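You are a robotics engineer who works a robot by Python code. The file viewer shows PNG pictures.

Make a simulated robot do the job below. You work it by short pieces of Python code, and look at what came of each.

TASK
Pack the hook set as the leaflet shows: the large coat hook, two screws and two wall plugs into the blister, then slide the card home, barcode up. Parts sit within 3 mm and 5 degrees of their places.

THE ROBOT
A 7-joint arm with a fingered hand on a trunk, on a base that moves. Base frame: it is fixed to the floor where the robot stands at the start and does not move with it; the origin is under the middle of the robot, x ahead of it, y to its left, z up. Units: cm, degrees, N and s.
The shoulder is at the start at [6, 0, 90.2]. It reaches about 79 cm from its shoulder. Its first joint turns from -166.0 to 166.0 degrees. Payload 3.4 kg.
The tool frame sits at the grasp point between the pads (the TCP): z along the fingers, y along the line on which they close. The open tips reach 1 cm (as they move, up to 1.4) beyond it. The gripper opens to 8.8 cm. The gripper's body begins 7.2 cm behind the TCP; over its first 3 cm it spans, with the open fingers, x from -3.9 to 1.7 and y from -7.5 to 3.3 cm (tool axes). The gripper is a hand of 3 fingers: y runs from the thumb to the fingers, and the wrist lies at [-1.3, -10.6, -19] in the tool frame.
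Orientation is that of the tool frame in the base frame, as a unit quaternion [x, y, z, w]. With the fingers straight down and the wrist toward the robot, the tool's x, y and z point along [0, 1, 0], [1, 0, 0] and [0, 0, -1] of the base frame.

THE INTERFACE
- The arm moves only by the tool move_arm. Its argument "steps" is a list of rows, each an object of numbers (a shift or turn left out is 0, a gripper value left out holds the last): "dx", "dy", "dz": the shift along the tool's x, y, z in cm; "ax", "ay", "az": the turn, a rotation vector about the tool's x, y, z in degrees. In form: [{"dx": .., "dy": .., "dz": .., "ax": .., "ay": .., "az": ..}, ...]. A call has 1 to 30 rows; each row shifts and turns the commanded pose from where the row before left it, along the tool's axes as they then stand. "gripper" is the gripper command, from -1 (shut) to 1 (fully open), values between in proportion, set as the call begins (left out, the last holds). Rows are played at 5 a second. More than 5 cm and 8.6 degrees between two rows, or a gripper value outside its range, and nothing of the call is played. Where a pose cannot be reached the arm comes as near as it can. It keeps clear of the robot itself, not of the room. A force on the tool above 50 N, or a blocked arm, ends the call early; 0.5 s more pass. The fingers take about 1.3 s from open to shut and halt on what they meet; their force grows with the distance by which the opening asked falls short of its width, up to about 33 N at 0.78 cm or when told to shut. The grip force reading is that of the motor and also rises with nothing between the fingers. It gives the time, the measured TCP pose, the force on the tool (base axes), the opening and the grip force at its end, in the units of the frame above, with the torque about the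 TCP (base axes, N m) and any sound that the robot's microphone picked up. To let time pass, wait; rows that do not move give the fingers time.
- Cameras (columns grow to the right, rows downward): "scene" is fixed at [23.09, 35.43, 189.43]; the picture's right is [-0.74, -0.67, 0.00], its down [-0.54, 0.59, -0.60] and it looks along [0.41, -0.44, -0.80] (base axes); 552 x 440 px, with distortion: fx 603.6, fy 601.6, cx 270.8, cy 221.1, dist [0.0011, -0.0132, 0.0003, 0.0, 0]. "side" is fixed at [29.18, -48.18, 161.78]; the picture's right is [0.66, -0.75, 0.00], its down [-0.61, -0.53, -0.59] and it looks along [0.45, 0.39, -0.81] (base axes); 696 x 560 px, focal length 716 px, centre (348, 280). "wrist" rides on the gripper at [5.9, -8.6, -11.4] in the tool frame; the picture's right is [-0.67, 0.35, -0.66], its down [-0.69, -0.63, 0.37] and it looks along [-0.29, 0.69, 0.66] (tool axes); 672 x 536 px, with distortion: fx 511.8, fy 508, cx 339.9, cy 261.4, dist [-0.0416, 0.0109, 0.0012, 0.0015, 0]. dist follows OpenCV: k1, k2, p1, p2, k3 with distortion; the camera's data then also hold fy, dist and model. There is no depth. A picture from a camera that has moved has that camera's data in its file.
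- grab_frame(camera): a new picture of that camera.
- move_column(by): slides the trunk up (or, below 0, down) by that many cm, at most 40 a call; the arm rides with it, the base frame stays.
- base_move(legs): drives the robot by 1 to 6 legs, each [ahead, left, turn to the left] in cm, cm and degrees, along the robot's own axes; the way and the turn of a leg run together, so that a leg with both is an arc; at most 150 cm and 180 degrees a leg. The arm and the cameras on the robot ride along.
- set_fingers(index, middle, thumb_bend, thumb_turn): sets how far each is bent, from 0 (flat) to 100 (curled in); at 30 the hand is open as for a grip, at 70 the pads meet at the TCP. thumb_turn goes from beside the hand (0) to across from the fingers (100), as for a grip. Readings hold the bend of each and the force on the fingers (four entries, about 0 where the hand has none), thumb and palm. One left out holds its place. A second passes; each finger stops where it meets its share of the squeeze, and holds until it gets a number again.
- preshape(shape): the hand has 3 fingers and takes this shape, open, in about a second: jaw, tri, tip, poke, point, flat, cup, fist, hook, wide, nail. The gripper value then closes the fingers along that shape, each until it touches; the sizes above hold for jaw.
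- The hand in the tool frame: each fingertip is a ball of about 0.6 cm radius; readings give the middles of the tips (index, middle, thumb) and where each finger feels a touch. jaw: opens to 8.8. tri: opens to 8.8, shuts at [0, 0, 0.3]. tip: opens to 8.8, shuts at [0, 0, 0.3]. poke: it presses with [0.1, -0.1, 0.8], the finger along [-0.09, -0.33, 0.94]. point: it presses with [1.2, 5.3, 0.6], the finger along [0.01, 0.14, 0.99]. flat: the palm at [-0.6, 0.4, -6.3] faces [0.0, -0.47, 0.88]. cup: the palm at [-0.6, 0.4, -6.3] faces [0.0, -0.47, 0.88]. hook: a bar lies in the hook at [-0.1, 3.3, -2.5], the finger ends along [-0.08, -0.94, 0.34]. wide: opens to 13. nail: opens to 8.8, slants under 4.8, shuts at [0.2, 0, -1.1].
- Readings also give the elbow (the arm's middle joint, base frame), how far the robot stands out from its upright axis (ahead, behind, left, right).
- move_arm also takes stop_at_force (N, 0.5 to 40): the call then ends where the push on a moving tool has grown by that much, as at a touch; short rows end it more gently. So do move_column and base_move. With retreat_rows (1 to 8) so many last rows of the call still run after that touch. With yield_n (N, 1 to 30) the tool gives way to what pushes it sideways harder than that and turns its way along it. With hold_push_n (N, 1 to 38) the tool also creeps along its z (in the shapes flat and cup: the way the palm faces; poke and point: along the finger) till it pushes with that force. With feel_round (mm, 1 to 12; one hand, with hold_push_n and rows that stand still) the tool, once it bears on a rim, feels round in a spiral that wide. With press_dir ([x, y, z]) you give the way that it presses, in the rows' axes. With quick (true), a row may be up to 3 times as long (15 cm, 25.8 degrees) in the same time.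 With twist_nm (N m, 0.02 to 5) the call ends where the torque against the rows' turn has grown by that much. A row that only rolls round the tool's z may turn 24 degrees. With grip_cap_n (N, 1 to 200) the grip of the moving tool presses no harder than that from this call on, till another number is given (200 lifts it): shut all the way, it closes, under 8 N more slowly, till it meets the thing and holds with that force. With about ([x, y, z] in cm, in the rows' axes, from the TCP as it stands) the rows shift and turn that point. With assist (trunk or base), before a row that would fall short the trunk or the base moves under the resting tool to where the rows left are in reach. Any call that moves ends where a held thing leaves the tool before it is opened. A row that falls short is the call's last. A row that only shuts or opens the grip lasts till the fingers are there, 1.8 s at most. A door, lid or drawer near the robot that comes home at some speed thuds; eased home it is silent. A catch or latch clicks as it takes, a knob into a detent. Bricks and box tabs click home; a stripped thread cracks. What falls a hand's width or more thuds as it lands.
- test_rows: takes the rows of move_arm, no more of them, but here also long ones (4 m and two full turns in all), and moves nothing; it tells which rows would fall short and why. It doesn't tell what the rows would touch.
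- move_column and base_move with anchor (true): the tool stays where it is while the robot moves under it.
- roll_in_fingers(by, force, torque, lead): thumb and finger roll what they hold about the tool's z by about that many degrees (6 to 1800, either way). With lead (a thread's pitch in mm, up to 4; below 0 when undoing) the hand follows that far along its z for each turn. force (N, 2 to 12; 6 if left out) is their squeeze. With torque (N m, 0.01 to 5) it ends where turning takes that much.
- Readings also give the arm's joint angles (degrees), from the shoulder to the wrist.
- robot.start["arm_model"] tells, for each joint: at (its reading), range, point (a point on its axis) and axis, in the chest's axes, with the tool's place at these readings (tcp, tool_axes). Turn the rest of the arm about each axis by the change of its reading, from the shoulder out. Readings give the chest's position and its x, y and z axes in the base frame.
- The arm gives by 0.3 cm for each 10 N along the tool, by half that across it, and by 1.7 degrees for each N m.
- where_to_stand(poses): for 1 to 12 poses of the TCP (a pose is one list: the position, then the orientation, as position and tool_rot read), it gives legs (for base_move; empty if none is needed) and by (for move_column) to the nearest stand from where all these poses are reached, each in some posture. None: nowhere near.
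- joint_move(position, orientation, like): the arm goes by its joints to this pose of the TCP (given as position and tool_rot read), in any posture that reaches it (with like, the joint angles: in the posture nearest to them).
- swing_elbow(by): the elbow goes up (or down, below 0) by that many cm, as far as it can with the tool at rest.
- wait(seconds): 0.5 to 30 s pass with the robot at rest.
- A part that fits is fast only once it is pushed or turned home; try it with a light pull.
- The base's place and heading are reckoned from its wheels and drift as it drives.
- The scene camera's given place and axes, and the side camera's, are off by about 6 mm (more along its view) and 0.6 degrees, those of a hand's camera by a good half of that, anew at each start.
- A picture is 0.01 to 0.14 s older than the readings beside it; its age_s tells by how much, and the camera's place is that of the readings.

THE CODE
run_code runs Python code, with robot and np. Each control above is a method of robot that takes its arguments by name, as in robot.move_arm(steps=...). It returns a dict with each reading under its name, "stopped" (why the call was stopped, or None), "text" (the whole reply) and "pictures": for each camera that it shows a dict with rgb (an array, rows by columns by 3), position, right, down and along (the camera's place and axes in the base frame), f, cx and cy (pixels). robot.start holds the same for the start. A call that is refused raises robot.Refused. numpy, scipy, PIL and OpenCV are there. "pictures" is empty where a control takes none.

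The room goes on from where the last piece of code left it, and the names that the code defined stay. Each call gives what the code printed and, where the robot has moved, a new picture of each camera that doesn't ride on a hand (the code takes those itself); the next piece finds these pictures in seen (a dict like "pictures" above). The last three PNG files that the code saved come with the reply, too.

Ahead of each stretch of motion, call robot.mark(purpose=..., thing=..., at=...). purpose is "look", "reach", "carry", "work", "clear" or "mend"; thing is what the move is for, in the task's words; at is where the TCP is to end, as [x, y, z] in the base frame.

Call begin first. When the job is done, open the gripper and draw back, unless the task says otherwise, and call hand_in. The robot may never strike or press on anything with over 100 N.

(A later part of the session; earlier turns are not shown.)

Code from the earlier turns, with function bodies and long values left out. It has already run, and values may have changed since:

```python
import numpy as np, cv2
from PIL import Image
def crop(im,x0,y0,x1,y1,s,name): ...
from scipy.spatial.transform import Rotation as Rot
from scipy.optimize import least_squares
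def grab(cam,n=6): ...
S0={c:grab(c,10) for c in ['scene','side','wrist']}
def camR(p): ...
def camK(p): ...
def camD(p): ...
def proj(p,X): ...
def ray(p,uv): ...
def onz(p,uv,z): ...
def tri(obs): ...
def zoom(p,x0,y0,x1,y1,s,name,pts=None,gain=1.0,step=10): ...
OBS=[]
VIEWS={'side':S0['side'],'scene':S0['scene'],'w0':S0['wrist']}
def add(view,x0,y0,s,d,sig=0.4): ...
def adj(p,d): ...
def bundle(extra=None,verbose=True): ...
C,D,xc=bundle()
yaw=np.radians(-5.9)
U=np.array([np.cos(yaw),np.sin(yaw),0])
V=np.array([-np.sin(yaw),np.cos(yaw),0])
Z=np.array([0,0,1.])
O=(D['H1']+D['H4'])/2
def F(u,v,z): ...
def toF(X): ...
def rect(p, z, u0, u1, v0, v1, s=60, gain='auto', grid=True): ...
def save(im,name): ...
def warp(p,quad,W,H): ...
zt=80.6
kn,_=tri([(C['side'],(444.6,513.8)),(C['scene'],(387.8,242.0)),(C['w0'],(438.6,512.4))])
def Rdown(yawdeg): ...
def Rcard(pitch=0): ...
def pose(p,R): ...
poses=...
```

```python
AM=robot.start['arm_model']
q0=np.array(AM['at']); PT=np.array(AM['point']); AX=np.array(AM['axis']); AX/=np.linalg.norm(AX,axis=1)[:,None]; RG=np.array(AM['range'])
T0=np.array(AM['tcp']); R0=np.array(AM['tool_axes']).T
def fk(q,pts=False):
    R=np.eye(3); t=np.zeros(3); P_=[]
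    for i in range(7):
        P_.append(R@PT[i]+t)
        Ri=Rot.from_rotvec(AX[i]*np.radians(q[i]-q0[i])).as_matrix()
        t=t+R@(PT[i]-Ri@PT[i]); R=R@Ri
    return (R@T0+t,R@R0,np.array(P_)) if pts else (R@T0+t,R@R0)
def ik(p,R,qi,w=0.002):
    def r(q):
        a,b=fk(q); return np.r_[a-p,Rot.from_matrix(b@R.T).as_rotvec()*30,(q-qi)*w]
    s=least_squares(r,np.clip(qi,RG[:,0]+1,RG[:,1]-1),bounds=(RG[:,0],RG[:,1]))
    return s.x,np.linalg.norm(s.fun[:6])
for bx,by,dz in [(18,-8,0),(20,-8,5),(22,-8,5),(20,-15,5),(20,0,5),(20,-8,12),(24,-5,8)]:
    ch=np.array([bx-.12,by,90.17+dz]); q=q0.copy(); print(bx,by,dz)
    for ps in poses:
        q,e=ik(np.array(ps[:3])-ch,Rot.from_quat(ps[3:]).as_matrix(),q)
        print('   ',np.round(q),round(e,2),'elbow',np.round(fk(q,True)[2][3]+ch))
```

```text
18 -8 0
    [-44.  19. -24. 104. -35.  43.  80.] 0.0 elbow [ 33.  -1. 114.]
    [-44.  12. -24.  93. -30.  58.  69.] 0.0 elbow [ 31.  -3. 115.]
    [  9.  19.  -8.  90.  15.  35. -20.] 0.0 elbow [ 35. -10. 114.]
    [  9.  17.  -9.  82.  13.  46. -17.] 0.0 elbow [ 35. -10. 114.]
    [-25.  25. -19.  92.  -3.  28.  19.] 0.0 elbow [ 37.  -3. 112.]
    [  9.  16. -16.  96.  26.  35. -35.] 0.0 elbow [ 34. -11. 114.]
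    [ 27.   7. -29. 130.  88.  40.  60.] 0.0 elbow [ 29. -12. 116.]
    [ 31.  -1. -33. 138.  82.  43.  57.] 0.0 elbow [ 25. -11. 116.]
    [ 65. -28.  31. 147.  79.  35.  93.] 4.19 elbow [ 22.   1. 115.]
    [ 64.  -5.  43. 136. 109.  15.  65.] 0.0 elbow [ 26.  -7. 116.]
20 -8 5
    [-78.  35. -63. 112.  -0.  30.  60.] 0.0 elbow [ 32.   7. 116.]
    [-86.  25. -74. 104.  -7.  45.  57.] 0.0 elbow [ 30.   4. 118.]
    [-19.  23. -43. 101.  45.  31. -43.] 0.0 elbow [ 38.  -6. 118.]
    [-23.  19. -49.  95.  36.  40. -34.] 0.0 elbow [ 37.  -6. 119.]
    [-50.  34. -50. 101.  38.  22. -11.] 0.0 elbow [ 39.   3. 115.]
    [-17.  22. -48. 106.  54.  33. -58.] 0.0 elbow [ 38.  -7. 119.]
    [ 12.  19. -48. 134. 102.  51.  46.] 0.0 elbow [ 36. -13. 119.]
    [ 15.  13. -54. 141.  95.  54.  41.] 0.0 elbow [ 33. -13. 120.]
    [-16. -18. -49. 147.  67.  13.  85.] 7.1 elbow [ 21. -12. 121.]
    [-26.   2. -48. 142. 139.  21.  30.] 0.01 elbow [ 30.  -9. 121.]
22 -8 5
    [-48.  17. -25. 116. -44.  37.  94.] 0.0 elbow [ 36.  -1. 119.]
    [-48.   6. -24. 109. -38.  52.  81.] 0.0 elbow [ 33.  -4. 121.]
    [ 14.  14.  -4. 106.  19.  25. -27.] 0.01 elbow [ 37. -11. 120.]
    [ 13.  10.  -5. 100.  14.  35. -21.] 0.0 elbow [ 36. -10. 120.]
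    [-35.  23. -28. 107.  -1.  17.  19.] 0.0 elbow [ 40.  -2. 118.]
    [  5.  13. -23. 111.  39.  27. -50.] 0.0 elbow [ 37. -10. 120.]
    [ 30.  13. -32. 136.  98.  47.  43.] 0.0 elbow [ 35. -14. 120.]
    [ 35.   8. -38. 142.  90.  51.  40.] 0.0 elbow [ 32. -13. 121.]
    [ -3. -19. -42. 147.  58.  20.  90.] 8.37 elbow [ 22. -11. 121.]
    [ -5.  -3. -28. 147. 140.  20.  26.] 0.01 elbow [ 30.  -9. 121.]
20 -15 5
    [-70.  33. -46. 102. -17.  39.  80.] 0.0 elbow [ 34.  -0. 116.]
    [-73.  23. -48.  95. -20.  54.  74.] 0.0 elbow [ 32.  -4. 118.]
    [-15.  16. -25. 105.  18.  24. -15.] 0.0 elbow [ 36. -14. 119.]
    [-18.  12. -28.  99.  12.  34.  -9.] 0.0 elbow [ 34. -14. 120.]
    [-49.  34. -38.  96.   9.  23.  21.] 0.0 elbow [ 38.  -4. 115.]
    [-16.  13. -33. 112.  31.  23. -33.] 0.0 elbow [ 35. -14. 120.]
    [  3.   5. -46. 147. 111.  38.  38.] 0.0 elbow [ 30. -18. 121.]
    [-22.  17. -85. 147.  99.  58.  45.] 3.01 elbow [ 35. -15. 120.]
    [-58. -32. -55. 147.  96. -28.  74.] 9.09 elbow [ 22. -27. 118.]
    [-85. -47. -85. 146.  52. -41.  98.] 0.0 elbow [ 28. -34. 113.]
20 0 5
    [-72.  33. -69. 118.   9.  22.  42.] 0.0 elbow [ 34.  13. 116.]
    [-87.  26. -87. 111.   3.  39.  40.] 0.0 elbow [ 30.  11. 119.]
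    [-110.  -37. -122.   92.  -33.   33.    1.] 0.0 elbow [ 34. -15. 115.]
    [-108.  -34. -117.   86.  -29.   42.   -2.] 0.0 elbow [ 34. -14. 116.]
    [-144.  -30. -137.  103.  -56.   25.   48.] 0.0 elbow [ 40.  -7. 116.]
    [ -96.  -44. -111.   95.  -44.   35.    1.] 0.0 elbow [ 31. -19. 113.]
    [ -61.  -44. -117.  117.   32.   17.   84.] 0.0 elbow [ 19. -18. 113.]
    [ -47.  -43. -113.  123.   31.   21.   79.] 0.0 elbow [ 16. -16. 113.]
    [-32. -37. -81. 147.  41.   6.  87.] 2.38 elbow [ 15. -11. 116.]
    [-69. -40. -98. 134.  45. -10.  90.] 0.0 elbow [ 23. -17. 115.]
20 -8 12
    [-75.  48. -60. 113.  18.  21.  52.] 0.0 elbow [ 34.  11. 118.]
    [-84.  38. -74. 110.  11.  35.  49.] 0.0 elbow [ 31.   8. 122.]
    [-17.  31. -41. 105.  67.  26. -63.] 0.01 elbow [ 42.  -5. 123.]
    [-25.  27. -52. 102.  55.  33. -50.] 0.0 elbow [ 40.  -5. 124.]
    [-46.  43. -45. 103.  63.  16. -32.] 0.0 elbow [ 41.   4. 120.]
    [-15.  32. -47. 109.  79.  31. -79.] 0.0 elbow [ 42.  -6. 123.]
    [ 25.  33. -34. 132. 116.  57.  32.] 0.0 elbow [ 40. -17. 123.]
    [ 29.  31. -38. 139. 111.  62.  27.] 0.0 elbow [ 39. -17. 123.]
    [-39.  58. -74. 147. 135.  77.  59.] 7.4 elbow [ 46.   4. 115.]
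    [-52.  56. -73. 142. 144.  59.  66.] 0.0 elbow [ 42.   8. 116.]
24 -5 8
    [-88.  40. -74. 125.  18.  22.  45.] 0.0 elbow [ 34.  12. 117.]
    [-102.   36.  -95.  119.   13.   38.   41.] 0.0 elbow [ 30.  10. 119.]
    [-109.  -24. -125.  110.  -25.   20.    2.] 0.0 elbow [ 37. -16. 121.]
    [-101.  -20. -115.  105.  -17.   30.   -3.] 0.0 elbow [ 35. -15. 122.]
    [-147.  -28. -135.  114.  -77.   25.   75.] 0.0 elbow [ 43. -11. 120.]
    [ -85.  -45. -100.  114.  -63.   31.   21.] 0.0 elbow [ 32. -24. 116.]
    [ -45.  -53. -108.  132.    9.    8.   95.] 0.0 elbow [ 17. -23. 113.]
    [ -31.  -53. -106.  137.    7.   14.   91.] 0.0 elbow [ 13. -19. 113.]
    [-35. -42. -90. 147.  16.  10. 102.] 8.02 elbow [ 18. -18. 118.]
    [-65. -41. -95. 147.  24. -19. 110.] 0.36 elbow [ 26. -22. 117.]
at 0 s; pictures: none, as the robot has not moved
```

```python
for bx,by,dz in [(11,0,5),(13,0,0),(13,0,5),(13,3,5),(15,3,0),(15,3,5),(15,6,3)]:
    ch=np.array([bx-.12,by,90.17+dz]); q=q0.copy(); print(bx,by,dz)
    for ps in poses:
        q,e=ik(np.array(ps[:3])-ch,Rot.from_quat(ps[3:]).as_matrix(),q,w=0.01)
        print('   ',np.round(q),round(e,2),'elbow',np.round(fk(q,True)[2][3]+ch))
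```

```text
11 0 5
    [-44.  39. -46.  94.   1.  29.  46.] 0.05 elbow [ 32.  11. 114.]
    [-46.  31. -49.  86.  -2.  44.  43.] 0.01 elbow [ 29.   9. 116.]
    [ 13.  44. -16.  61.  31.  42. -33.] 0.05 elbow [ 37.  -6. 111.]
    [ 13.  43. -18.  52.  29.  52. -28.] 0.01 elbow [ 36.  -6. 112.]
    [-15.  45. -24.  73.  24.  29.  -9.] 0.02 elbow [ 37.   4. 112.]
    [ 19.  42. -16.  68.  37.  41. -43.] 0.02 elbow [ 35.  -7. 112.]
    [ 41.  32. -14. 104.  92.  42.  61.] 0.03 elbow [ 29. -12. 115.]
    [ 45.  27. -17. 114.  92.  46.  54.] 0.01 elbow [ 27. -11. 117.]
    [ 31.   4.  -6. 139. 114.  27.  44.] 0.03 elbow [ 21.  -3. 121.]
    [ 27.  21.  -1. 115. 112.  19.  53.] 0.02 elbow [ 28.  -6. 118.]
13 0 0
    [-43.  27. -40.  97. -14.  35.  54.] 0.06 elbow [ 31.   8. 112.]
    [-43.  21. -41.  85. -14.  51.  48.] 0.01 elbow [ 29.   6. 114.]
    [ 16.  37. -13.  63.  25.  46. -29.] 0.05 elbow [ 36.  -6. 109.]
    [ 16.  38. -14.  51.  23.  57. -25.] 0.02 elbow [ 37.  -6. 109.]
    [-13.  35. -20.  77.  14.  33.  -4.] 0.03 elbow [ 36.   3. 110.]
    [ 21.  35. -13.  69.  31.  46. -39.] 0.02 elbow [ 35.  -7. 110.]
    [ 40.  24. -19. 106.  83.  44.  69.] 0.03 elbow [ 29. -10. 113.]
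    [ 43.  18. -21. 115.  82.  48.  64.] 0.0 elbow [ 26.  -9. 114.]
    [ 32.  -8.  -7. 140.  90.  25.  68.] 0.02 elbow [ 19.  -0. 116.]
    [ 26.  12.  -3. 117.  90.  19.  76.] 0.02 elbow [ 27.  -4. 115.]
13 0 5
    [-49.  37. -49. 100.   2.  27.  47.] 0.05 elbow [ 32.  11. 115.]
    [-53.  28. -54.  92.  -3.  42.  44.] 0.01 elbow [ 30.   9. 117.]
    [ 11.  40. -20.  70.  36.  40. -37.] 0.06 elbow [ 38.  -5. 113.]
    [ 10.  38. -23.  62.  33.  50. -32.] 0.01 elbow [ 37.  -5. 114.]
    [-18.  41. -28.  81.  29.  27. -13.] 0.02 elbow [ 38.   4. 113.]
    [ 16.  38. -21.  75.  42.  40. -48.] 0.02 elbow [ 37.  -6. 114.]
    [ 39.  31. -19. 107.  93.  45.  58.] 0.03 elbow [ 31. -11. 116.]
    [ 43.  26. -22. 116.  92.  49.  53.] 0.0 elbow [ 29. -11. 117.]
    [ 30.   1. -10. 142. 112.  29.  43.] 0.03 elbow [ 22.  -3. 121.]
    [ 25.  18.  -5. 119. 113.  21.  52.] 0.01 elbow [ 29.  -5. 119.]
13 3 5
    [-45.  36. -49. 101.   3.  25.  41.] 0.05 elbow [ 33.  13. 115.]
    [-49.  26. -54.  93.  -2.  40.  40.] 0.01 elbow [ 30.  11. 118.]
    [ 15.  43. -19.  64.  37.  43. -40.] 0.05 elbow [ 38.  -3. 112.]
    [ 15.  42. -22.  55.  35.  53. -35.] 0.01 elbow [ 38.  -3. 112.]
    [-13.  41. -26.  80.  31.  27. -19.] 0.02 elbow [ 38.   6. 113.]
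    [ 21.  42. -20.  68.  42.  44. -50.] 0.02 elbow [ 37.  -5. 112.]
    [ 43.  35. -18. 100.  90.  47.  62.] 0.03 elbow [ 31. -10. 115.]
    [ 47.  30. -20. 109.  89.  51.  56.] 0.01 elbow [ 29.  -9. 116.]
    [ 34.   5. -10. 138. 105.  32.  47.] 0.03 elbow [ 23.  -1. 121.]
    [ 29.  21.  -5. 115. 105.  24.  57.] 0.02 elbow [ 30.  -3. 118.]
15 3 0
    [-40.  22. -39. 103. -19.  32.  55.] 0.07 elbow [ 32.   9. 113.]
    [-41.  14. -40.  93. -18.  48.  48.] 0.01 elbow [ 29.   7. 115.]
    [ 21.  36. -10.  66.  26.  47. -34.] 0.05 elbow [ 37.  -4. 109.]
    [ 21.  36. -11.  54.  24.  57. -30.] 0.01 elbow [ 37.  -4. 109.]
    [ -7.  31. -16.  84.  14.  30.  -8.] 0.03 elbow [ 37.   4. 111.]
    [ 27.  34. -10.  70.  31.  47. -44.] 0.02 elbow [ 36.  -6. 110.]
    [ 46.  27. -17. 102.  80.  48.  70.] 0.03 elbow [ 30.  -8. 112.]
    [ 50.  21. -19. 110.  79.  52.  64.] 0.0 elbow [ 28.  -7. 113.]
    [ 40.  -6.  -7. 139.  85.  31.  68.] 0.02 elbow [ 21.   2. 116.]
    [ 34.  11.  -2. 118.  86.  23.  76.] 0.01 elbow [ 28.  -2. 115.]
15 3 5
    [-50.  33. -53. 106.   4.  23.  41.] 0.06 elbow [ 33.  14. 116.]
    [-57.  23. -61.  99.  -3.  39.  40.] 0.01 elbow [ 30.  11. 118.]
    [ 12.  39. -25.  72.  43.  42. -46.] 0.06 elbow [ 39.  -2. 113.]
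    [ 11.  37. -28.  64.  40.  51. -40.] 0.01 elbow [ 39.  -2. 114.]
    [-17.  37. -30.  87.  37.  26. -24.] 0.02 elbow [ 39.   7. 114.]
    [ 17.  39. -26.  75.  49.  44. -56.] 0.02 elbow [ 38.  -4. 114.]
    [ 41.  34. -24. 103.  92.  51.  60.] 0.03 elbow [ 33.  -9. 115.]
    [ 44.  30. -26. 111.  90.  55.  54.] 0.0 elbow [ 31.  -9. 116.]
    [ 32.   3. -16. 141. 103.  34.  47.] 0.03 elbow [ 24.  -0. 121.]
    [ 26.  19. -10. 120. 106.  26.  55.] 0.01 elbow [ 31.  -3. 119.]
15 6 3
    [-44.  28. -50. 106.  -2.  24.  40.] 0.06 elbow [ 33.  14. 115.]
    [-48.  19. -55.  97.  -8.  41.  39.] 0.01 elbow [ 30.  12. 117.]
    [ 19.  41. -20.  63.  38.  47. -43.] 0.05 elbow [ 39.  -2. 111.]
    [ 20.  41. -22.  53.  36.  57. -38.] 0.01 elbow [ 39.  -2. 111.]
    [ -9.  35. -24.  85.  30.  28. -23.] 0.03 elbow [ 38.   7. 113.]
    [ 25.  41. -19.  66.  42.  48. -52.] 0.02 elbow [ 38.  -3. 111.]
    [ 46.  36. -20.  95.  84.  52.  67.] 0.03 elbow [ 32.  -8. 112.]
    [ 50.  31. -23. 103.  84.  56.  61.] 0.0 elbow [ 30.  -7. 114.]
    [ 39.   3. -13. 135.  92.  36.  56.] 0.02 elbow [ 24.   2. 119.]
    [ 32.  19.  -8. 114.  93.  28.  66.] 0.01 elbow [ 31.  -1. 117.]
at 0 s; pictures: none, as the robot has not moved
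```

```python
LAST={}
def upd(r,show=True):
    LAST.clear(); LAST.update(r)
    if show: print({k:v for k,v in r.items() if k not in('pictures','text','chest axes','stands out','trunk travel left (down, up)')})
    return r
def cur(): return np.array(LAST['position'],float),Rot.from_quat(LAST['tool_rot']).as_matrix()
robot.mark(purpose='reach',thing='large coat hook',at=[56.5,-8.9,103.1])
r=upd(robot.base_move(legs=[[13,0,0]]))
print(r['text'])
W1=grab('wrist',10)
print({a:b for a,b in W1.items() if a not in('rgb','f32')})
save(cv2.resize(W1['rgb'],None,fx=2,fy=2,interpolation=cv2.INTER_CUBIC),'a.png')
```

```text
{'stopped': None, 'clock': 1.5, 'position': [56.45, -8.72, 103.08], 'tool_rot': [0.708, 0.706, 0.0, 0.0], 'wrist_force': [0.1, -0.5, 0.3], 'torque': [0.01, 0.0, 0.01], 'finger_gap': 8.76, 'grasp_force': 0.0, 'shape': 'jaw', 'bend': [30.0, 30.0, 30.0, 97.0], 'finger forces': [0.0, 0.0, 0.1, 0.0, 0.0, 0.0], 'fingertips': [[0.57, 4.88, 0.16], [-0.89, 4.98, 0.3], [-0.01, -4.98, 0.15]], 'joint angles': [-0.3, -12.3, -17.3, 97.5, 8.1, 59.0, -19.7], 'elbow': [16.35, -0.96, 116.36], 'robot x, y, heading': [12.89, 0.16, -0.2], 'chest position': [12.8, 0.12, 90.23]}
clock: 1.5
position: [56.45, -8.72, 103.08]
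tool_rot: [0.708, 0.706, 0.0, 0.0]
wrist_force: [0.1, -0.5, 0.3]
torque: [0.01, 0.0, 0.01]
finger_gap: 8.76
grasp_force: 0.0
shape: jaw
bend: [30.0, 30.0, 30.0, 97.0]
finger forces: [0.0, 0.0, 0.1, 0.0, 0.0, 0.0]
fingertips: [[0.57, 4.88, 0.16], [-0.89, 4.98, 0.3], [-0.01, -4.98, 0.15]]
joint angles: [-0.3, -12.3, -17.3, 97.5, 8.1, 59.0, -19.7]
elbow: [16.35, -0.96, 116.36]
trunk travel left (down, up): [-37.5, 21.5]
robot x, y, heading: [12.89, 0.16, -0.2]
stands out: [49.9, 25.9, 24.1, 23.8]
chest position: [12.8, 0.12, 90.23]
chest axes: [[1.0, -0.0012, 0.0005], [0.0012, 1.0, -0.0004], [-0.0005, 0.0004, 1.0]]
{'position': array([ 47.76,  -2.92, 114.56]), 'right': array([ 0.3476, -0.6694,  0.6565]), 'down': array([-0.6296, -0.6855, -0.3656]), 'along': array([ 0.6949, -0.2863, -0.6597]), 'f': 511.8, 'cx': 339.9, 'cy': 261.4, 'fy': 508.0, 'dist': array([-0.0416,  0.0109,  0.0012,  0.0015,  0.    ]), 'model': 'radial', 'age_s': 0.044, 'std': np.float32(5.2499075), 'r': {'stopped': None, 'text': 'taken', 'taken': ''}}
at 2 s; pictures: scene, side, a.png
```

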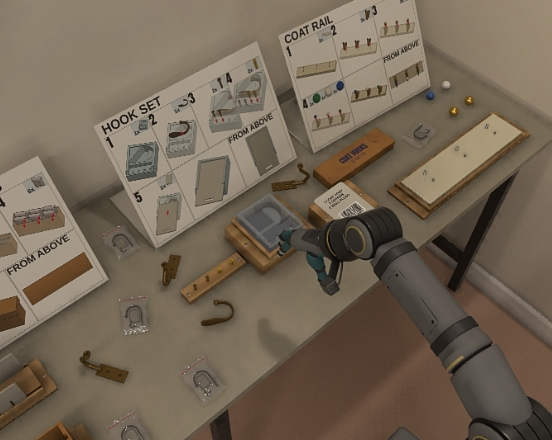

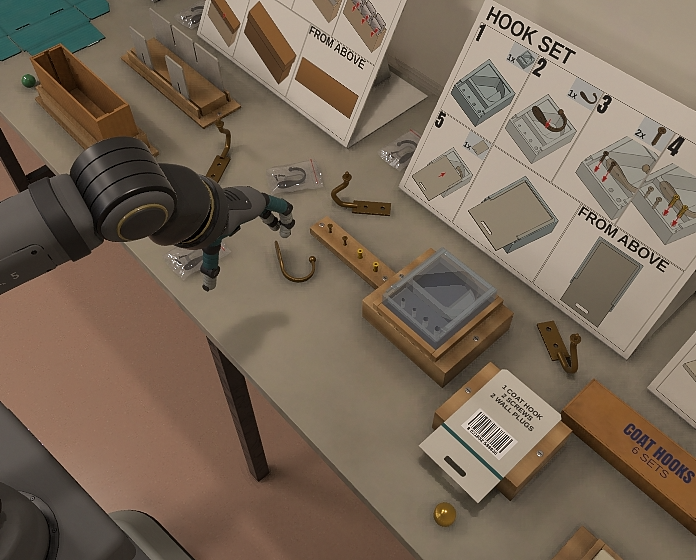

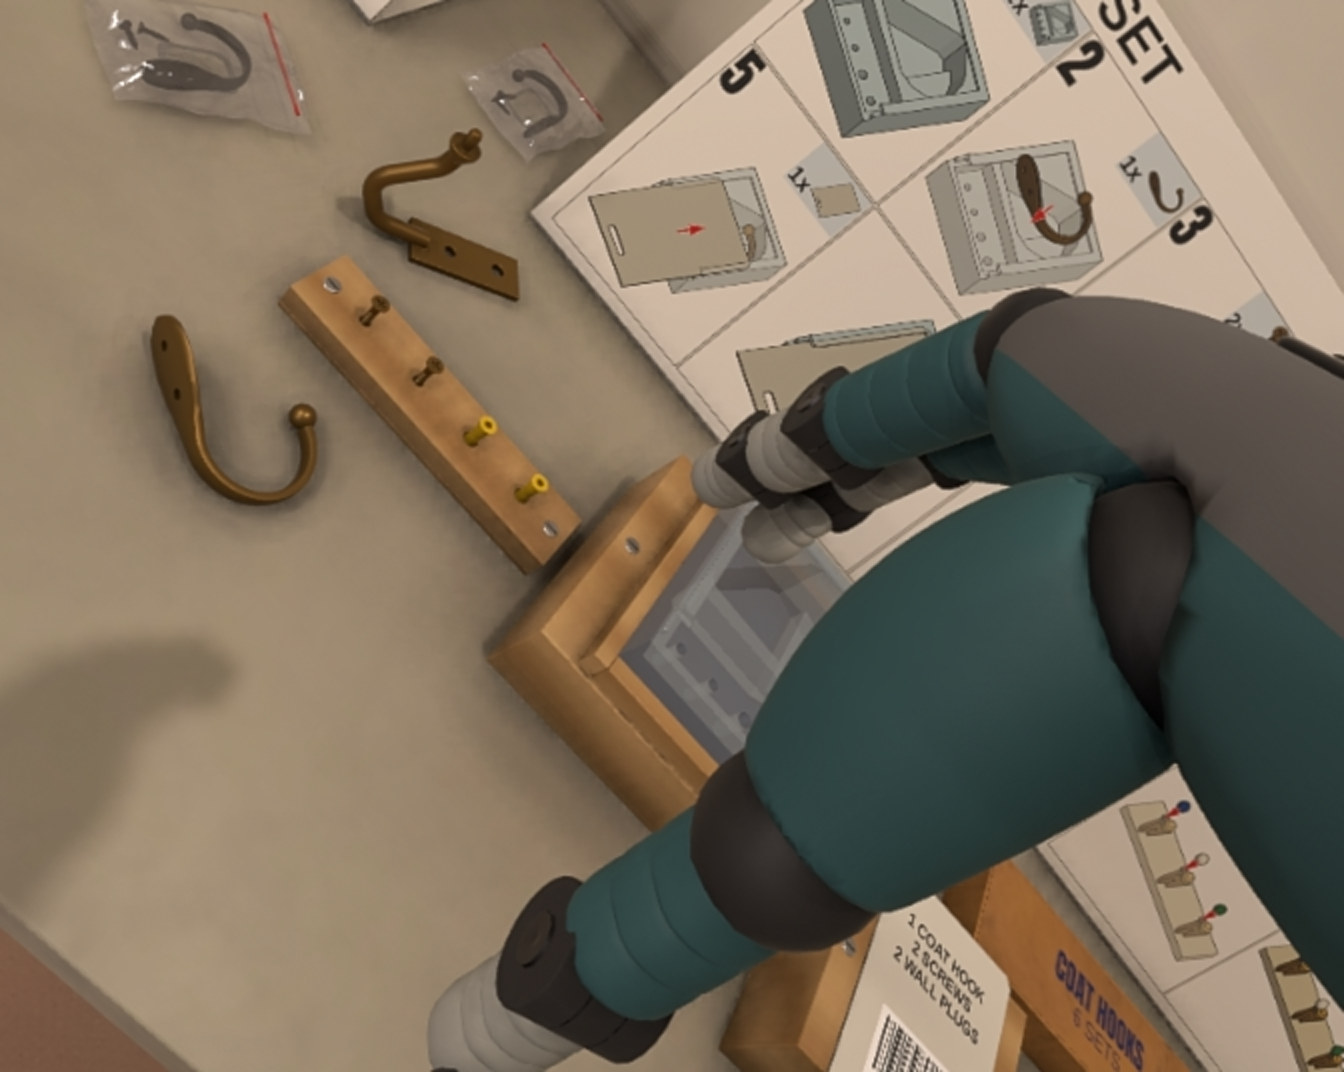

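```python
zoom(W1,65,120,305,300,5,'a.png',gain=1.2)
zoom(W1,235,220,445,430,5,'b.png',gain=1.3)
```

```text
at 2 s; pictures: a.png, b.png
```

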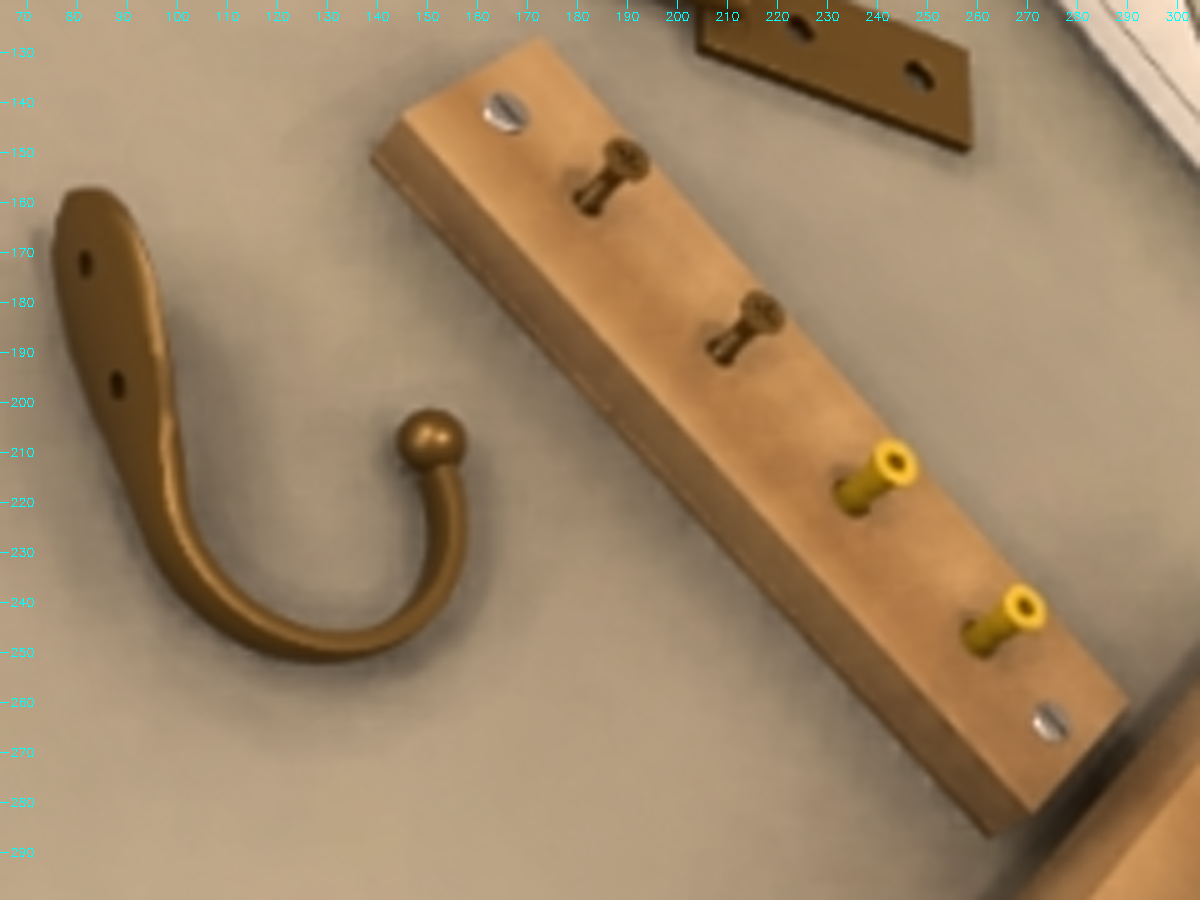

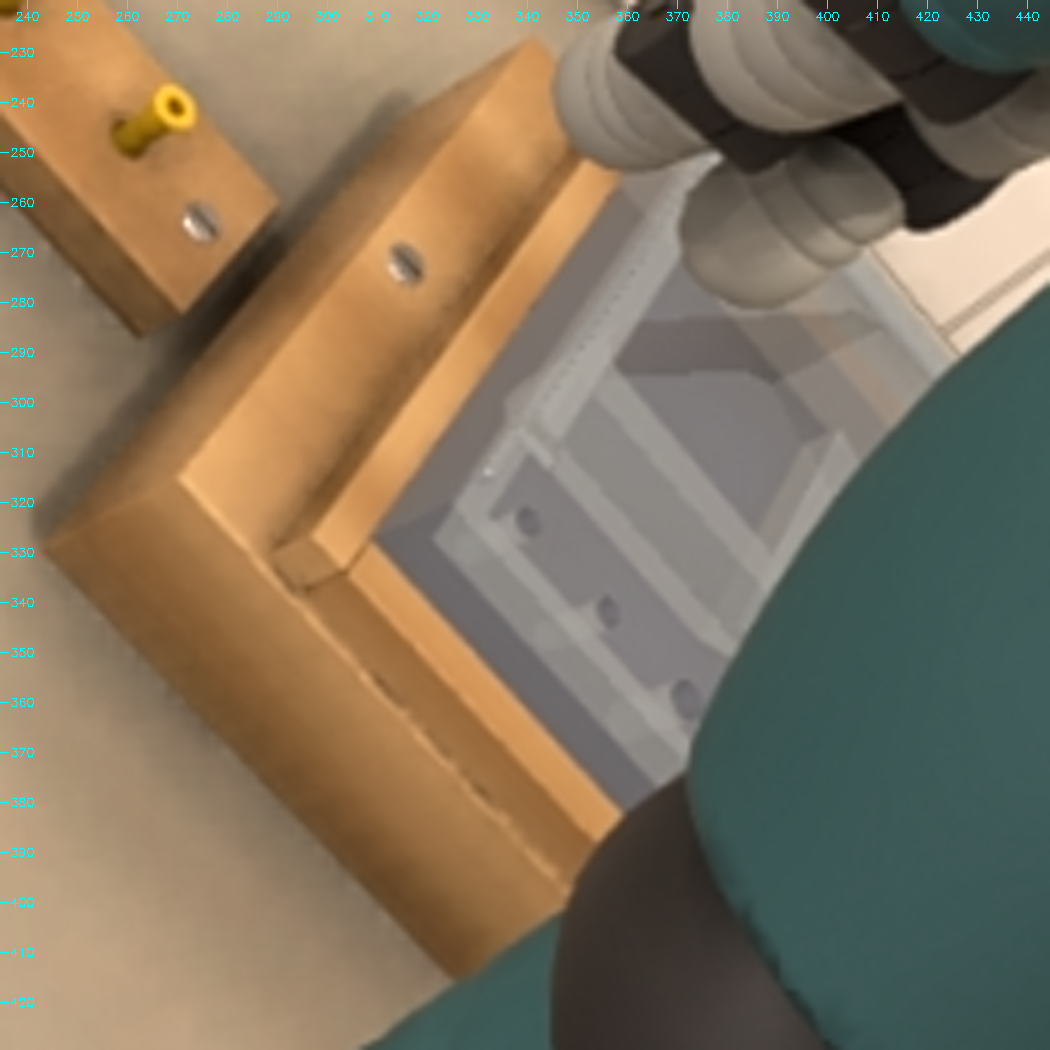

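```python
VIEWS['w1']=W1
add('w1',65,120,5,dict(p1=(896,462),p2=(1025,607),s1=(628,160),s2=(762,312),hA=(506,112),hB=(1051,722),ball=(432,440),hnl=(404,114),hfl=(542,36),hnr=(1033,812),hfr=(1129,704),k1=(85,263),k2=(117,385)))
add('w1',235,220,5,dict(bL=(406,265),bnl=(179,480),bfl=(535,36),bnl0=(42,549),H1=(528,522),H2=(609,612)))
def bundle(extra=None,verbose=True,only=None):
    names=sorted({o[1] for o in OBS if sum(1 for q in OBS if q[1]==o[1])>=2})
    X0=np.array([tri([(VIEWS[o[0]],o[2]) for o in OBS if o[1]==n])[0] for n in names])
    idx={n:i for i,n in enumerate(names)}
    wv=[v for v in VIEWS if v[0]=='w']; n0=18+6*len(wv)
    def cams(x):
        c={'side':adj(VIEWS['side'],x[0:6]),'scene':adj(VIEWS['scene'],x[6:12])}
        for i,v in enumerate(wv): c[v]=adj(VIEWS[v],x[12:18]+x[18+6*i:24+6*i])
        return c
    byv={v:[o for o in OBS if o[0]==v and o[1] in idx] for v in VIEWS}
    def res(x):
        C=cams(x); X=x[n0:].reshape(-1,3); r=[]
        for v,os in byv.items():
            if os: r.append(((proj(C[v],X[[idx[o[1]] for o in os]])-np.array([o[2] for o in os]))/np.array([o[3] for o in os])[:,None]).ravel())
        r.append(x[0:6]/np.array([.45,.45,.7,.4,.4,.4])); r.append(x[6:12]/np.array([.45,.45,.7,.4,.4,.4])); r.append(x[12:18]/np.array([.2,.2,.3,.22,.22,.22]))
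        for i,v in enumerate(wv): r.append(x[18+6*i:24+6*i]/(np.array([.3,.3,.3,.2,.2,.2]) if v=='w0' else np.array([.07,.07,.07,.1,.1,.1])))
        if extra: r.append(np.array(extra(C,{n:X[idx[n]] for n in names},x)).ravel())
        return np.concatenate(r)
    s=least_squares(res,np.r_[np.zeros(n0),X0.ravel()],loss='soft_l1',f_scale=1.5)
    C=cams(s.x); X=s.x[n0:].reshape(-1,3); D={n:X[idx[n]] for n in names}
    if verbose:
        print(np.round(s.x[:n0].reshape(-1,6),2),s.cost)
        for n in names:
            if only is None or n in only: print(n,np.round(D[n],2),[ (o[0],np.round(proj(C[o[0]],D[n])[0]-o[2],1).tolist()) for o in OBS if o[1]==n])
    return C,D,s.x[:n0]
C,D,xc=bundle(only=['ball','k1','k2','s1','s2','p1','p2','H1','H2','H3','H4','bnl0'])
# camera in tool frame from readings
def camtool(p,pos,R):
    q=dict(p); q['position']=R.T@(p['position']-pos)
    for k in('right','down','along'): q[k]=R.T@p[k]
    return q
a=camtool(W1,*cur()); b=camtool(S0['wrist'],np.array(robot.start['position']),Rot.from_quat(robot.start['tool_rot']).as_matrix())
for q in(a,b): print([np.round(q[k],3) for k in('position','right','down','along')])
CT=dict(W1); CT['position']=np.array([5.9,-8.6,-11.4])
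for k in('right','down','along'): CT[k]=(a[k]+b[k])/2
def drawtips(p,ct,tips,box,s,name,rad=0.6,extra=None):
    pts=[]
    for t in tips:
        t=np.array(t); d=t-ct['position']; d/=np.linalg.norm(d); e1=np.cross(d,[0,0,1.]); e1/=np.linalg.norm(e1); e2=np.cross(d,e1)
        pts+=list(proj(ct,[t]+[t+rad*(np.cos(a)*e1+np.sin(a)*e2) for a in np.linspace(0,2*np.pi,24,endpoint=False)]))
    if extra is not None: pts+=list(extra)
    zoom(p,*box,s,name,pts=pts,gain=1.2)
drawtips(W1,CT,LAST['fingertips'],(320,190,440,300),8,'a.png')
drawtips(W1,CT,LAST['fingertips'],(190,430,330,536),8,'b.png')
```

```text
[[-0.34 -0.1   0.43  0.03  0.67  0.09]
 [-0.08 -0.02 -0.48 -0.1   0.02  0.73]
 [ 0.06  0.06  0.11  0.01 -0.1  -0.25]
 [ 0.09  0.01 -0.09 -0.07 -0.12 -0.12]
 [ 0.    0.01  0.01  0.02  0.01 -0.01]] 18.386077411456288
H1 [ 72.34 -17.81  86.54] [('side', [0.1, -0.2]), ('scene', [0.0, 0.4]), ('w1', [0.0, 0.1])]
H2 [ 72.13 -19.8   86.54] [('side', [0.2, -0.4]), ('scene', [-0.0, 0.4]), ('w1', [-0.0, 0.2])]
H3 [ 71.92 -21.77  86.53] [('side', [0.0, -0.0]), ('scene', [0.0, 0.0])]
H4 [ 71.71 -23.72  86.59] [('side', [0.1, -0.1]), ('scene', [0.1, 0.1])]
ball [72.15 -1.67 81.41] [('side', [-0.0, -0.0]), ('scene', [0.0, 0.2]), ('w0', [0.0, 0.1]), ('w1', [0.1, -0.1])]
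bnl0 [ 69.78 -13.16  80.96] [('scene', [0.1, 0.1]), ('w0', [-0.1, 0.0]), ('w1', [0.1, -0.1])]
k1 [69.8   3.16 82.17] [('scene', [-0.0, 0.1]), ('w0', [-0.0, -0.1]), ('w1', [0.1, 0.1])]
k2 [68.84  1.69 81.93] [('scene', [0.1, -0.4]), ('w0', [-0.1, 0.1]), ('w1', [-0.0, -0.1])]
p1 [76.44 -6.94 83.63] [('side', [0.1, 0.1]), ('scene', [0.1, 0.2]), ('w0', [-0.0, -0.1]), ('w1', [0.1, 0.0])]
p2 [ 76.14 -10.07  83.6 ] [('side', [0.1, 0.0]), ('scene', [0.1, 0.1]), ('w0', [0.1, 0.0]), ('w1', [-0.1, -0.0])]
s1 [77.16 -0.65 83.54] [('side', [0.1, 0.2]), ('scene', [0.1, 0.1]), ('w0', [0.1, 0.1]), ('w1', [-0.1, -0.2])]
s2 [76.79 -3.77 83.58] [('side', [0.1, 0.3]), ('scene', [-0.0, 0.2]), ('w0', [0.0, -0.3]), ('w1', [0.0, 0.0])]
[array([  5.775,  -8.706, -11.48 ]), array([-0.668,  0.349, -0.656]), array([-0.687, -0.628,  0.366]), array([-0.284,  0.696,  0.66 ])]
[array([  5.89,  -8.56, -11.26]), array([-0.67 ,  0.349, -0.655]), array([-0.686, -0.629,  0.366]), array([-0.285,  0.695,  0.661])]
at 2 s; pictures: a.png, b.png
```

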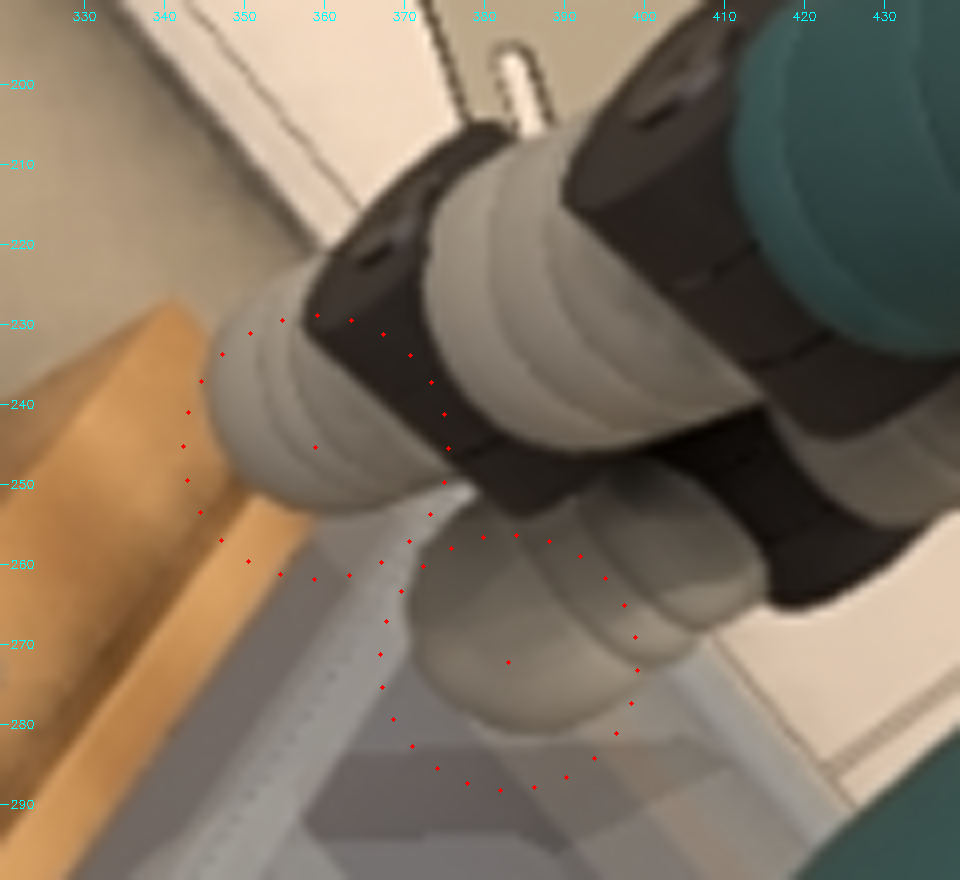

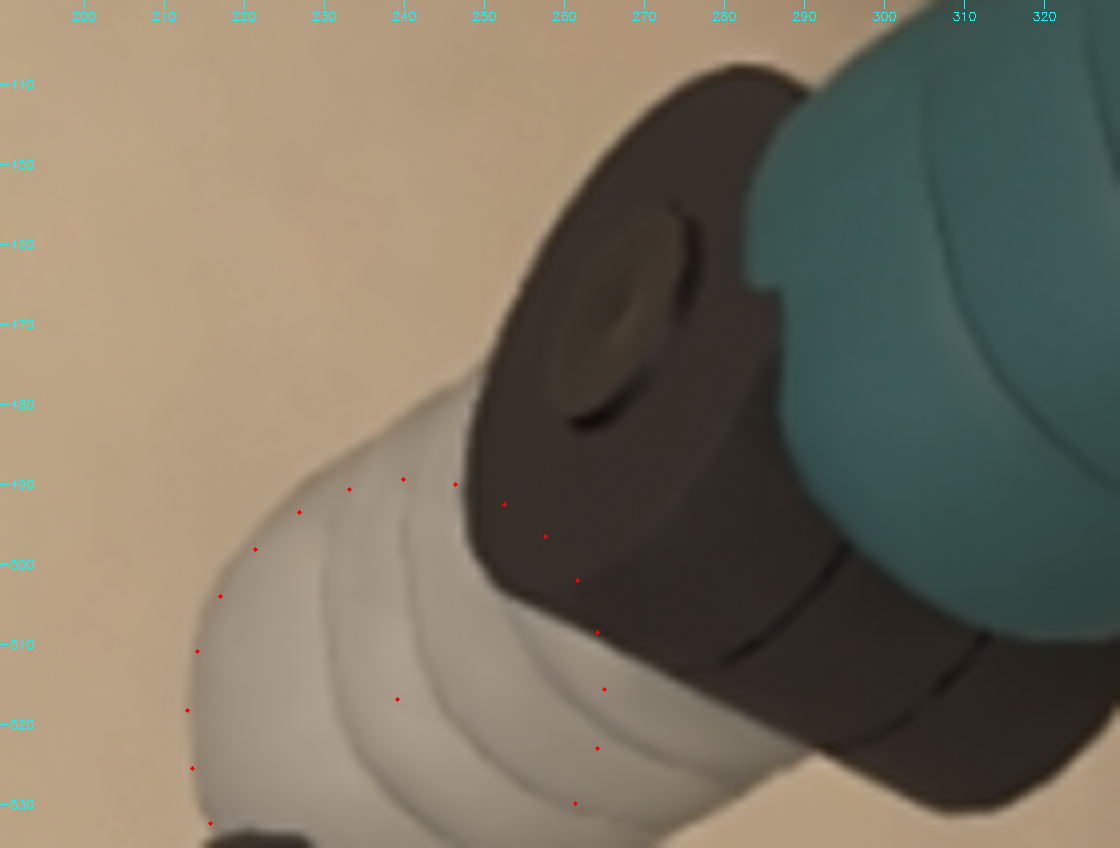

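```python
from scipy.interpolate import PchipInterpolator
from scipy import ndimage as ndi
# hook frame: origin at midpoint of holes on the plate's centre line, x toward plate tip, y toward ball side, z up
def hookmodel(h,n=60,m=16):
    xt,xb,Rb,ang,ext,rb=h[:6]; w=h[6:13]; t=h[13:15]
    L=xt-xb; A=np.radians(ang); S=L+Rb*A+ext
    s=np.r_[np.linspace(0,.6,8,endpoint=False),np.linspace(.6,S,n)]
    a=np.clip((s-L)/Rb,0,A)
    cx=np.where(s<L,xt-s,xb-Rb*np.sin(a))-np.maximum(s-L-Rb*A,0)*np.cos(A)
    cy=Rb*(1-np.cos(a))+np.maximum(s-L-Rb*A,0)*np.sin(A)
    nx=np.sin(a); ny=np.cos(a)
    W=PchipInterpolator([0,.5,1.5,2.5,4,5.5,S],w)(s); T=np.interp(s,[0,3,6,S],[t[0],t[0],t[1],t[1]])
    th=np.linspace(0,2*np.pi,m,endpoint=False); e=0.7
    ca=np.sign(np.cos(th))*abs(np.cos(th))**e; sa=np.sign(np.sin(th))*abs(np.sin(th))**e
    Pn=np.stack([cx[:,None]+nx[:,None]*T[:,None]*ca,cy[:,None]+ny[:,None]*T[:,None]*ca,W[:,None]*sa],-1)
    return Pn,np.array([cx[-1],cy[-1],0]),rb
ph=np.arccos(1-2*(np.arange(150)+.5)/150); tt=np.pi*(1+5**.5)*np.arange(150); SPH=np.stack([np.sin(ph)*np.cos(tt),np.sin(ph)*np.sin(tt),np.cos(ph)],1)
def rend(p,box,pos,R,h,ss=6):
    Pn,bc,rb=hookmodel(h); x0,y0,x1,y1=box
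    uv=proj(p,Pn.reshape(-1,3)@R.T+pos).reshape(Pn.shape[0],-1,2); ub=proj(p,(SPH*rb+bc)@R.T+pos)
    im=np.zeros(((y1-y0)*ss,(x1-x0)*ss),np.uint8)
    f=lambda q:np.round((((q-[x0,y0])+.5)*ss-.5)*16).astype(np.int32)
    for i in range(len(uv)-1): cv2.fillConvexPoly(im,cv2.convexHull(f(uv[i:i+2].reshape(-1,2))),255,cv2.LINE_8,4)
    cv2.fillConvexPoly(im,cv2.convexHull(f(ub)),255,cv2.LINE_8,4)
    return cv2.resize(im.astype(np.float32)/255,(x1-x0,y1-y0),interpolation=cv2.INTER_AREA)
BOX={'side':(266,234,322,290),'scene':(195,296,240,331),'w0':(172,80,244,170),'w1':(70,150,165,260)}
MASK={}
for k,b in BOX.items():
    im=VIEWS[k]['f32'][b[1]:b[3],b[0]:b[2]]; bl=im[...,2]
    bg=cv2.GaussianBlur(ndi.grey_closing(bl,size=(21,21)),(0,0),2); fg=np.percentile(bl,4)
    m=np.clip(((bg*.88-bl)/(bg*.88-fg)-.25)/.5,0,1); m=np.maximum(m,ndi.binary_fill_holes(m>.5)&~(ndi.binary_dilation(~ndi.binary_fill_holes(m>.5))))
    MASK[k]=m
h0=np.array([1.9,-2.9,2.3,200,0.6,.5, .4,.8,1.03,1.,.55,.4,.3, .15,.18])
def Rh(x): return Rot.from_euler('ZYX',x[3:6],degrees=True).as_matrix()
def resh(x):
    r=[]
    for k,b in BOX.items():
        mm=rend(C[k],b,x[:3],Rh(x),x[6:]); wgt=ndi.binary_dilation(NEAR[k],iterations=3)
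        r.append((cv2.GaussianBlur((mm-MASK[k]*wgt).astype(np.float32),(0,0),SG)).ravel())
    r.append((x[6:]-h0)/np.array([1,1,1,40,1,.3]+[.4]*7+[.1,.1])*.3)
    r.append((x[:3]-(D['k1']+D['k2'])/2)@Rh(x)[:,0:1]*20)
    return np.concatenate(r)
xh=np.r_[(D['k1']+D['k2'])/2,56,-7,-3,h0]
stp=np.r_[[.03]*3,[.5]*3,.04,.04,.03,1,.04,.02,[.03]*7,.02,.02]
def gn(f,x,stp,it=6):
    for _ in range(it):
        r=f(x); J=np.stack([(f(x+np.eye(len(x))[i]*stp[i])-f(x-np.eye(len(x))[i]*stp[i]))/2 for i in range(len(x))],1)
        d=np.linalg.solve(J.T@J+1e-3*np.eye(len(x)),-J.T@r); x=x+np.clip(d,-8,8)*stp
    return x,np.sum(f(x)**2)
for SG in (2.5,1.2,.7):
    NEAR={k:ndi.binary_dilation(rend(C[k],b,xh[:3],Rh(xh),xh[6:])>.1,iterations=int(SG*1.2)+1) for k,b in BOX.items()}
    xh,c=gn(resh,xh,stp,4); print(np.round(xh,2),c)
def overlay(p,box,pos,R,h,s,gain=1.3):
    x0,y0,x1,y1=box; im=np.clip(cv2.resize(p['f32'][y0:y1,x0:x1],None,fx=s,fy=s,interpolation=cv2.INTER_CUBIC)*gain,0,255).astype(np.uint8)
    m=cv2.resize(rend(p,box,pos,R,h),None,fx=s,fy=s,interpolation=cv2.INTER_CUBIC)>.5
    im[m^ndi.binary_erosion(m)]=[0,255,0]; return im
ims=[overlay(C[k],b,xh[:3],Rh(xh),xh[6:],int(500/(b[3]-b[1]))) for k,b in BOX.items()]
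save(np.hstack([np.pad(i,((0,500-i.shape[0]),(0,0),(0,0))) for i in ims]),'a.png')
Pn,bc,rb=hookmodel(xh[6:]); print(Pn.reshape(-1,3).min(0),Pn.reshape(-1,3).max(0),bc,rb,(Pn.reshape(-1,3)@Rh(xh).T+xh[:3])[:,2].min(),bc@Rh(xh).T+xh[:3])
```

```text
[ 6.9530e+01  2.3300e+00  8.1820e+01  5.8150e+01 -6.6700e+00 -6.1900e+00
  1.6200e+00 -3.4500e+00  1.6900e+00  2.0268e+02  5.7000e-01  5.0000e-01
  1.0400e+00  1.2000e+00  1.3100e+00  1.0200e+00  9.3000e-01  5.5000e-01
 -5.3000e-01  3.5000e-01 -2.0000e-02] 59.271774736035795
[ 6.9540e+01  2.3200e+00  8.1780e+01  5.7870e+01 -4.8500e+00 -5.2700e+00
  1.6300e+00 -3.7800e+00  1.4500e+00  2.0564e+02  6.8000e-01  1.6000e-01
  1.0400e+00  1.2200e+00  1.2800e+00  1.0300e+00  8.9000e-01  6.3000e-01
 -5.3000e-01  3.4000e-01 -2.0000e-02] 179.80541835091464
[ 6.953e+01  2.310e+00  8.180e+01  5.745e+01 -4.020e+00 -2.620e+00
  1.720e+00 -3.910e+00  1.420e+00  2.028e+02  6.500e-01  1.500e-01
  8.700e-01  1.170e+00  1.250e+00  1.040e+00  9.200e-01  5.800e-01
 -2.600e-01  2.900e-01 -2.000e-02] 274.9486126186006
[-5.35097826 -0.29446064 -1.24909737] [1.72250682 2.86674361 1.24909737] [-2.75200378  2.48058559  0.        ] 0.1480685289982366 80.56625789151732 [65.97007733  1.33948097 81.48993563]
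at 2 s; pictures: a.png
```

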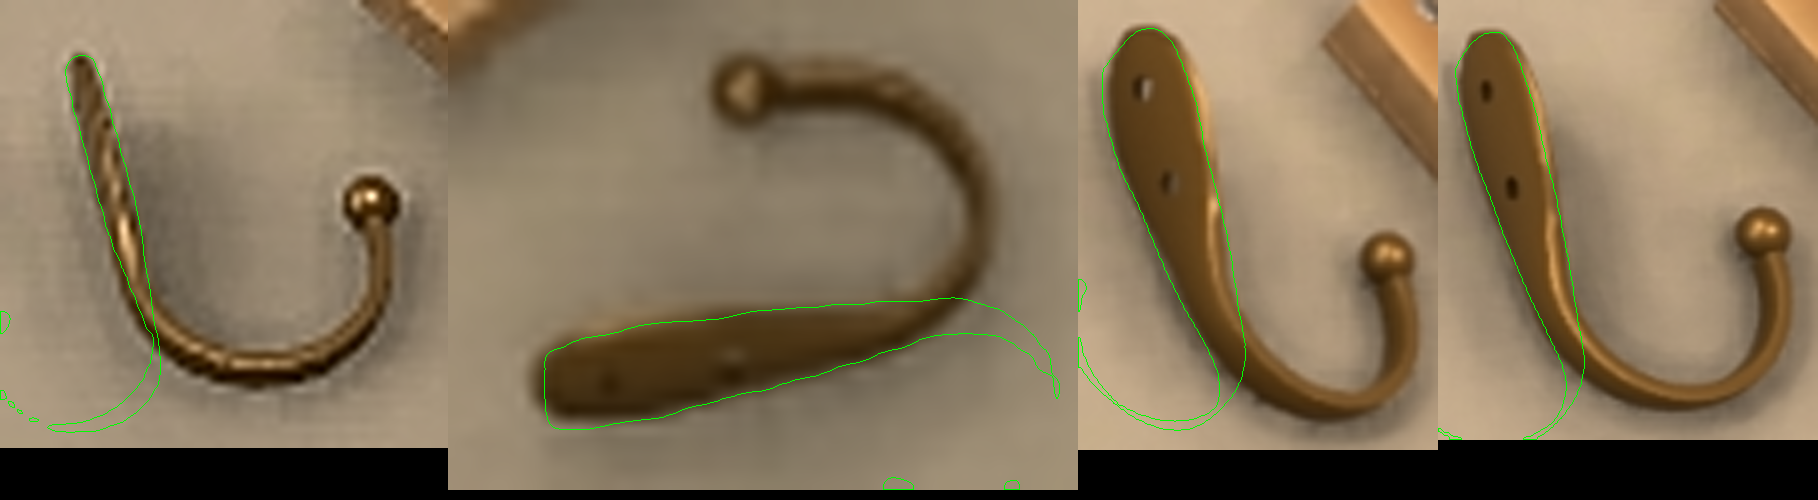

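```python
def Rh(x): return Rot.from_euler('ZYX',x[3:6],degrees=True).as_matrix()@np.diag([1,-1,-1.])
xh=np.r_[(D['k1']+D['k2'])/2,56,-7,3,h0]
for SG in (2.5,1.2,.7):
    NEAR={k:ndi.binary_dilation(rend(C[k],b,xh[:3],Rh(xh),xh[6:])>.1,iterations=int(SG*2)+1) for k,b in BOX.items()}
    xh,c=gn(resh,xh,stp,5); print(np.round(xh,2).tolist(),c)
ims=[overlay(C[k],b,xh[:3],Rh(xh),xh[6:],int(500/(b[3]-b[1]))) for k,b in BOX.items()]
save(np.hstack([np.pad(i,((0,500-i.shape[0]),(0,0),(0,0))) for i in ims]),'a.png')
Pn,bc,rb=hookmodel(xh[6:]); print(Pn.reshape(-1,3).min(0),Pn.reshape(-1,3).max(0),bc,rb,(Pn.reshape(-1,3)@Rh(xh).T+xh[:3])[:,2].min(),bc@Rh(xh).T+xh[:3])
```

```text
[69.52, 2.32, 81.83, 56.91, -6.77, 4.62, 1.87, -2.78, 2.19, 175.88, 0.93, 0.54, 0.51, 0.98, 1.07, 1.0, 0.71, 0.51, 0.38, 0.21, 0.21] 12.52500535257279
[69.52, 2.33, 81.84, 57.02, -6.7, 4.24, 1.91, -2.8, 2.17, 175.21, 0.97, 0.53, 0.4, 1.0, 1.11, 1.02, 0.74, 0.51, 0.39, 0.19, 0.21] 29.579055920627848
[69.52, 2.33, 81.85, 57.11, -6.89, 4.18, 1.91, -2.8, 2.17, 175.85, 0.93, 0.53, 0.4, 1.0, 1.12, 1.03, 0.76, 0.51, 0.39, 0.18, 0.21] 50.76860372204736
[-5.18103734 -0.19457569 -1.11643674] [1.90756312 4.61182584 1.11643674] [-2.02839511  4.40666934  0.        ] 0.528559324653299 80.64527007570626 [72.13334308 -1.7173516  81.29203393]
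at 2 s; pictures: a.png
```

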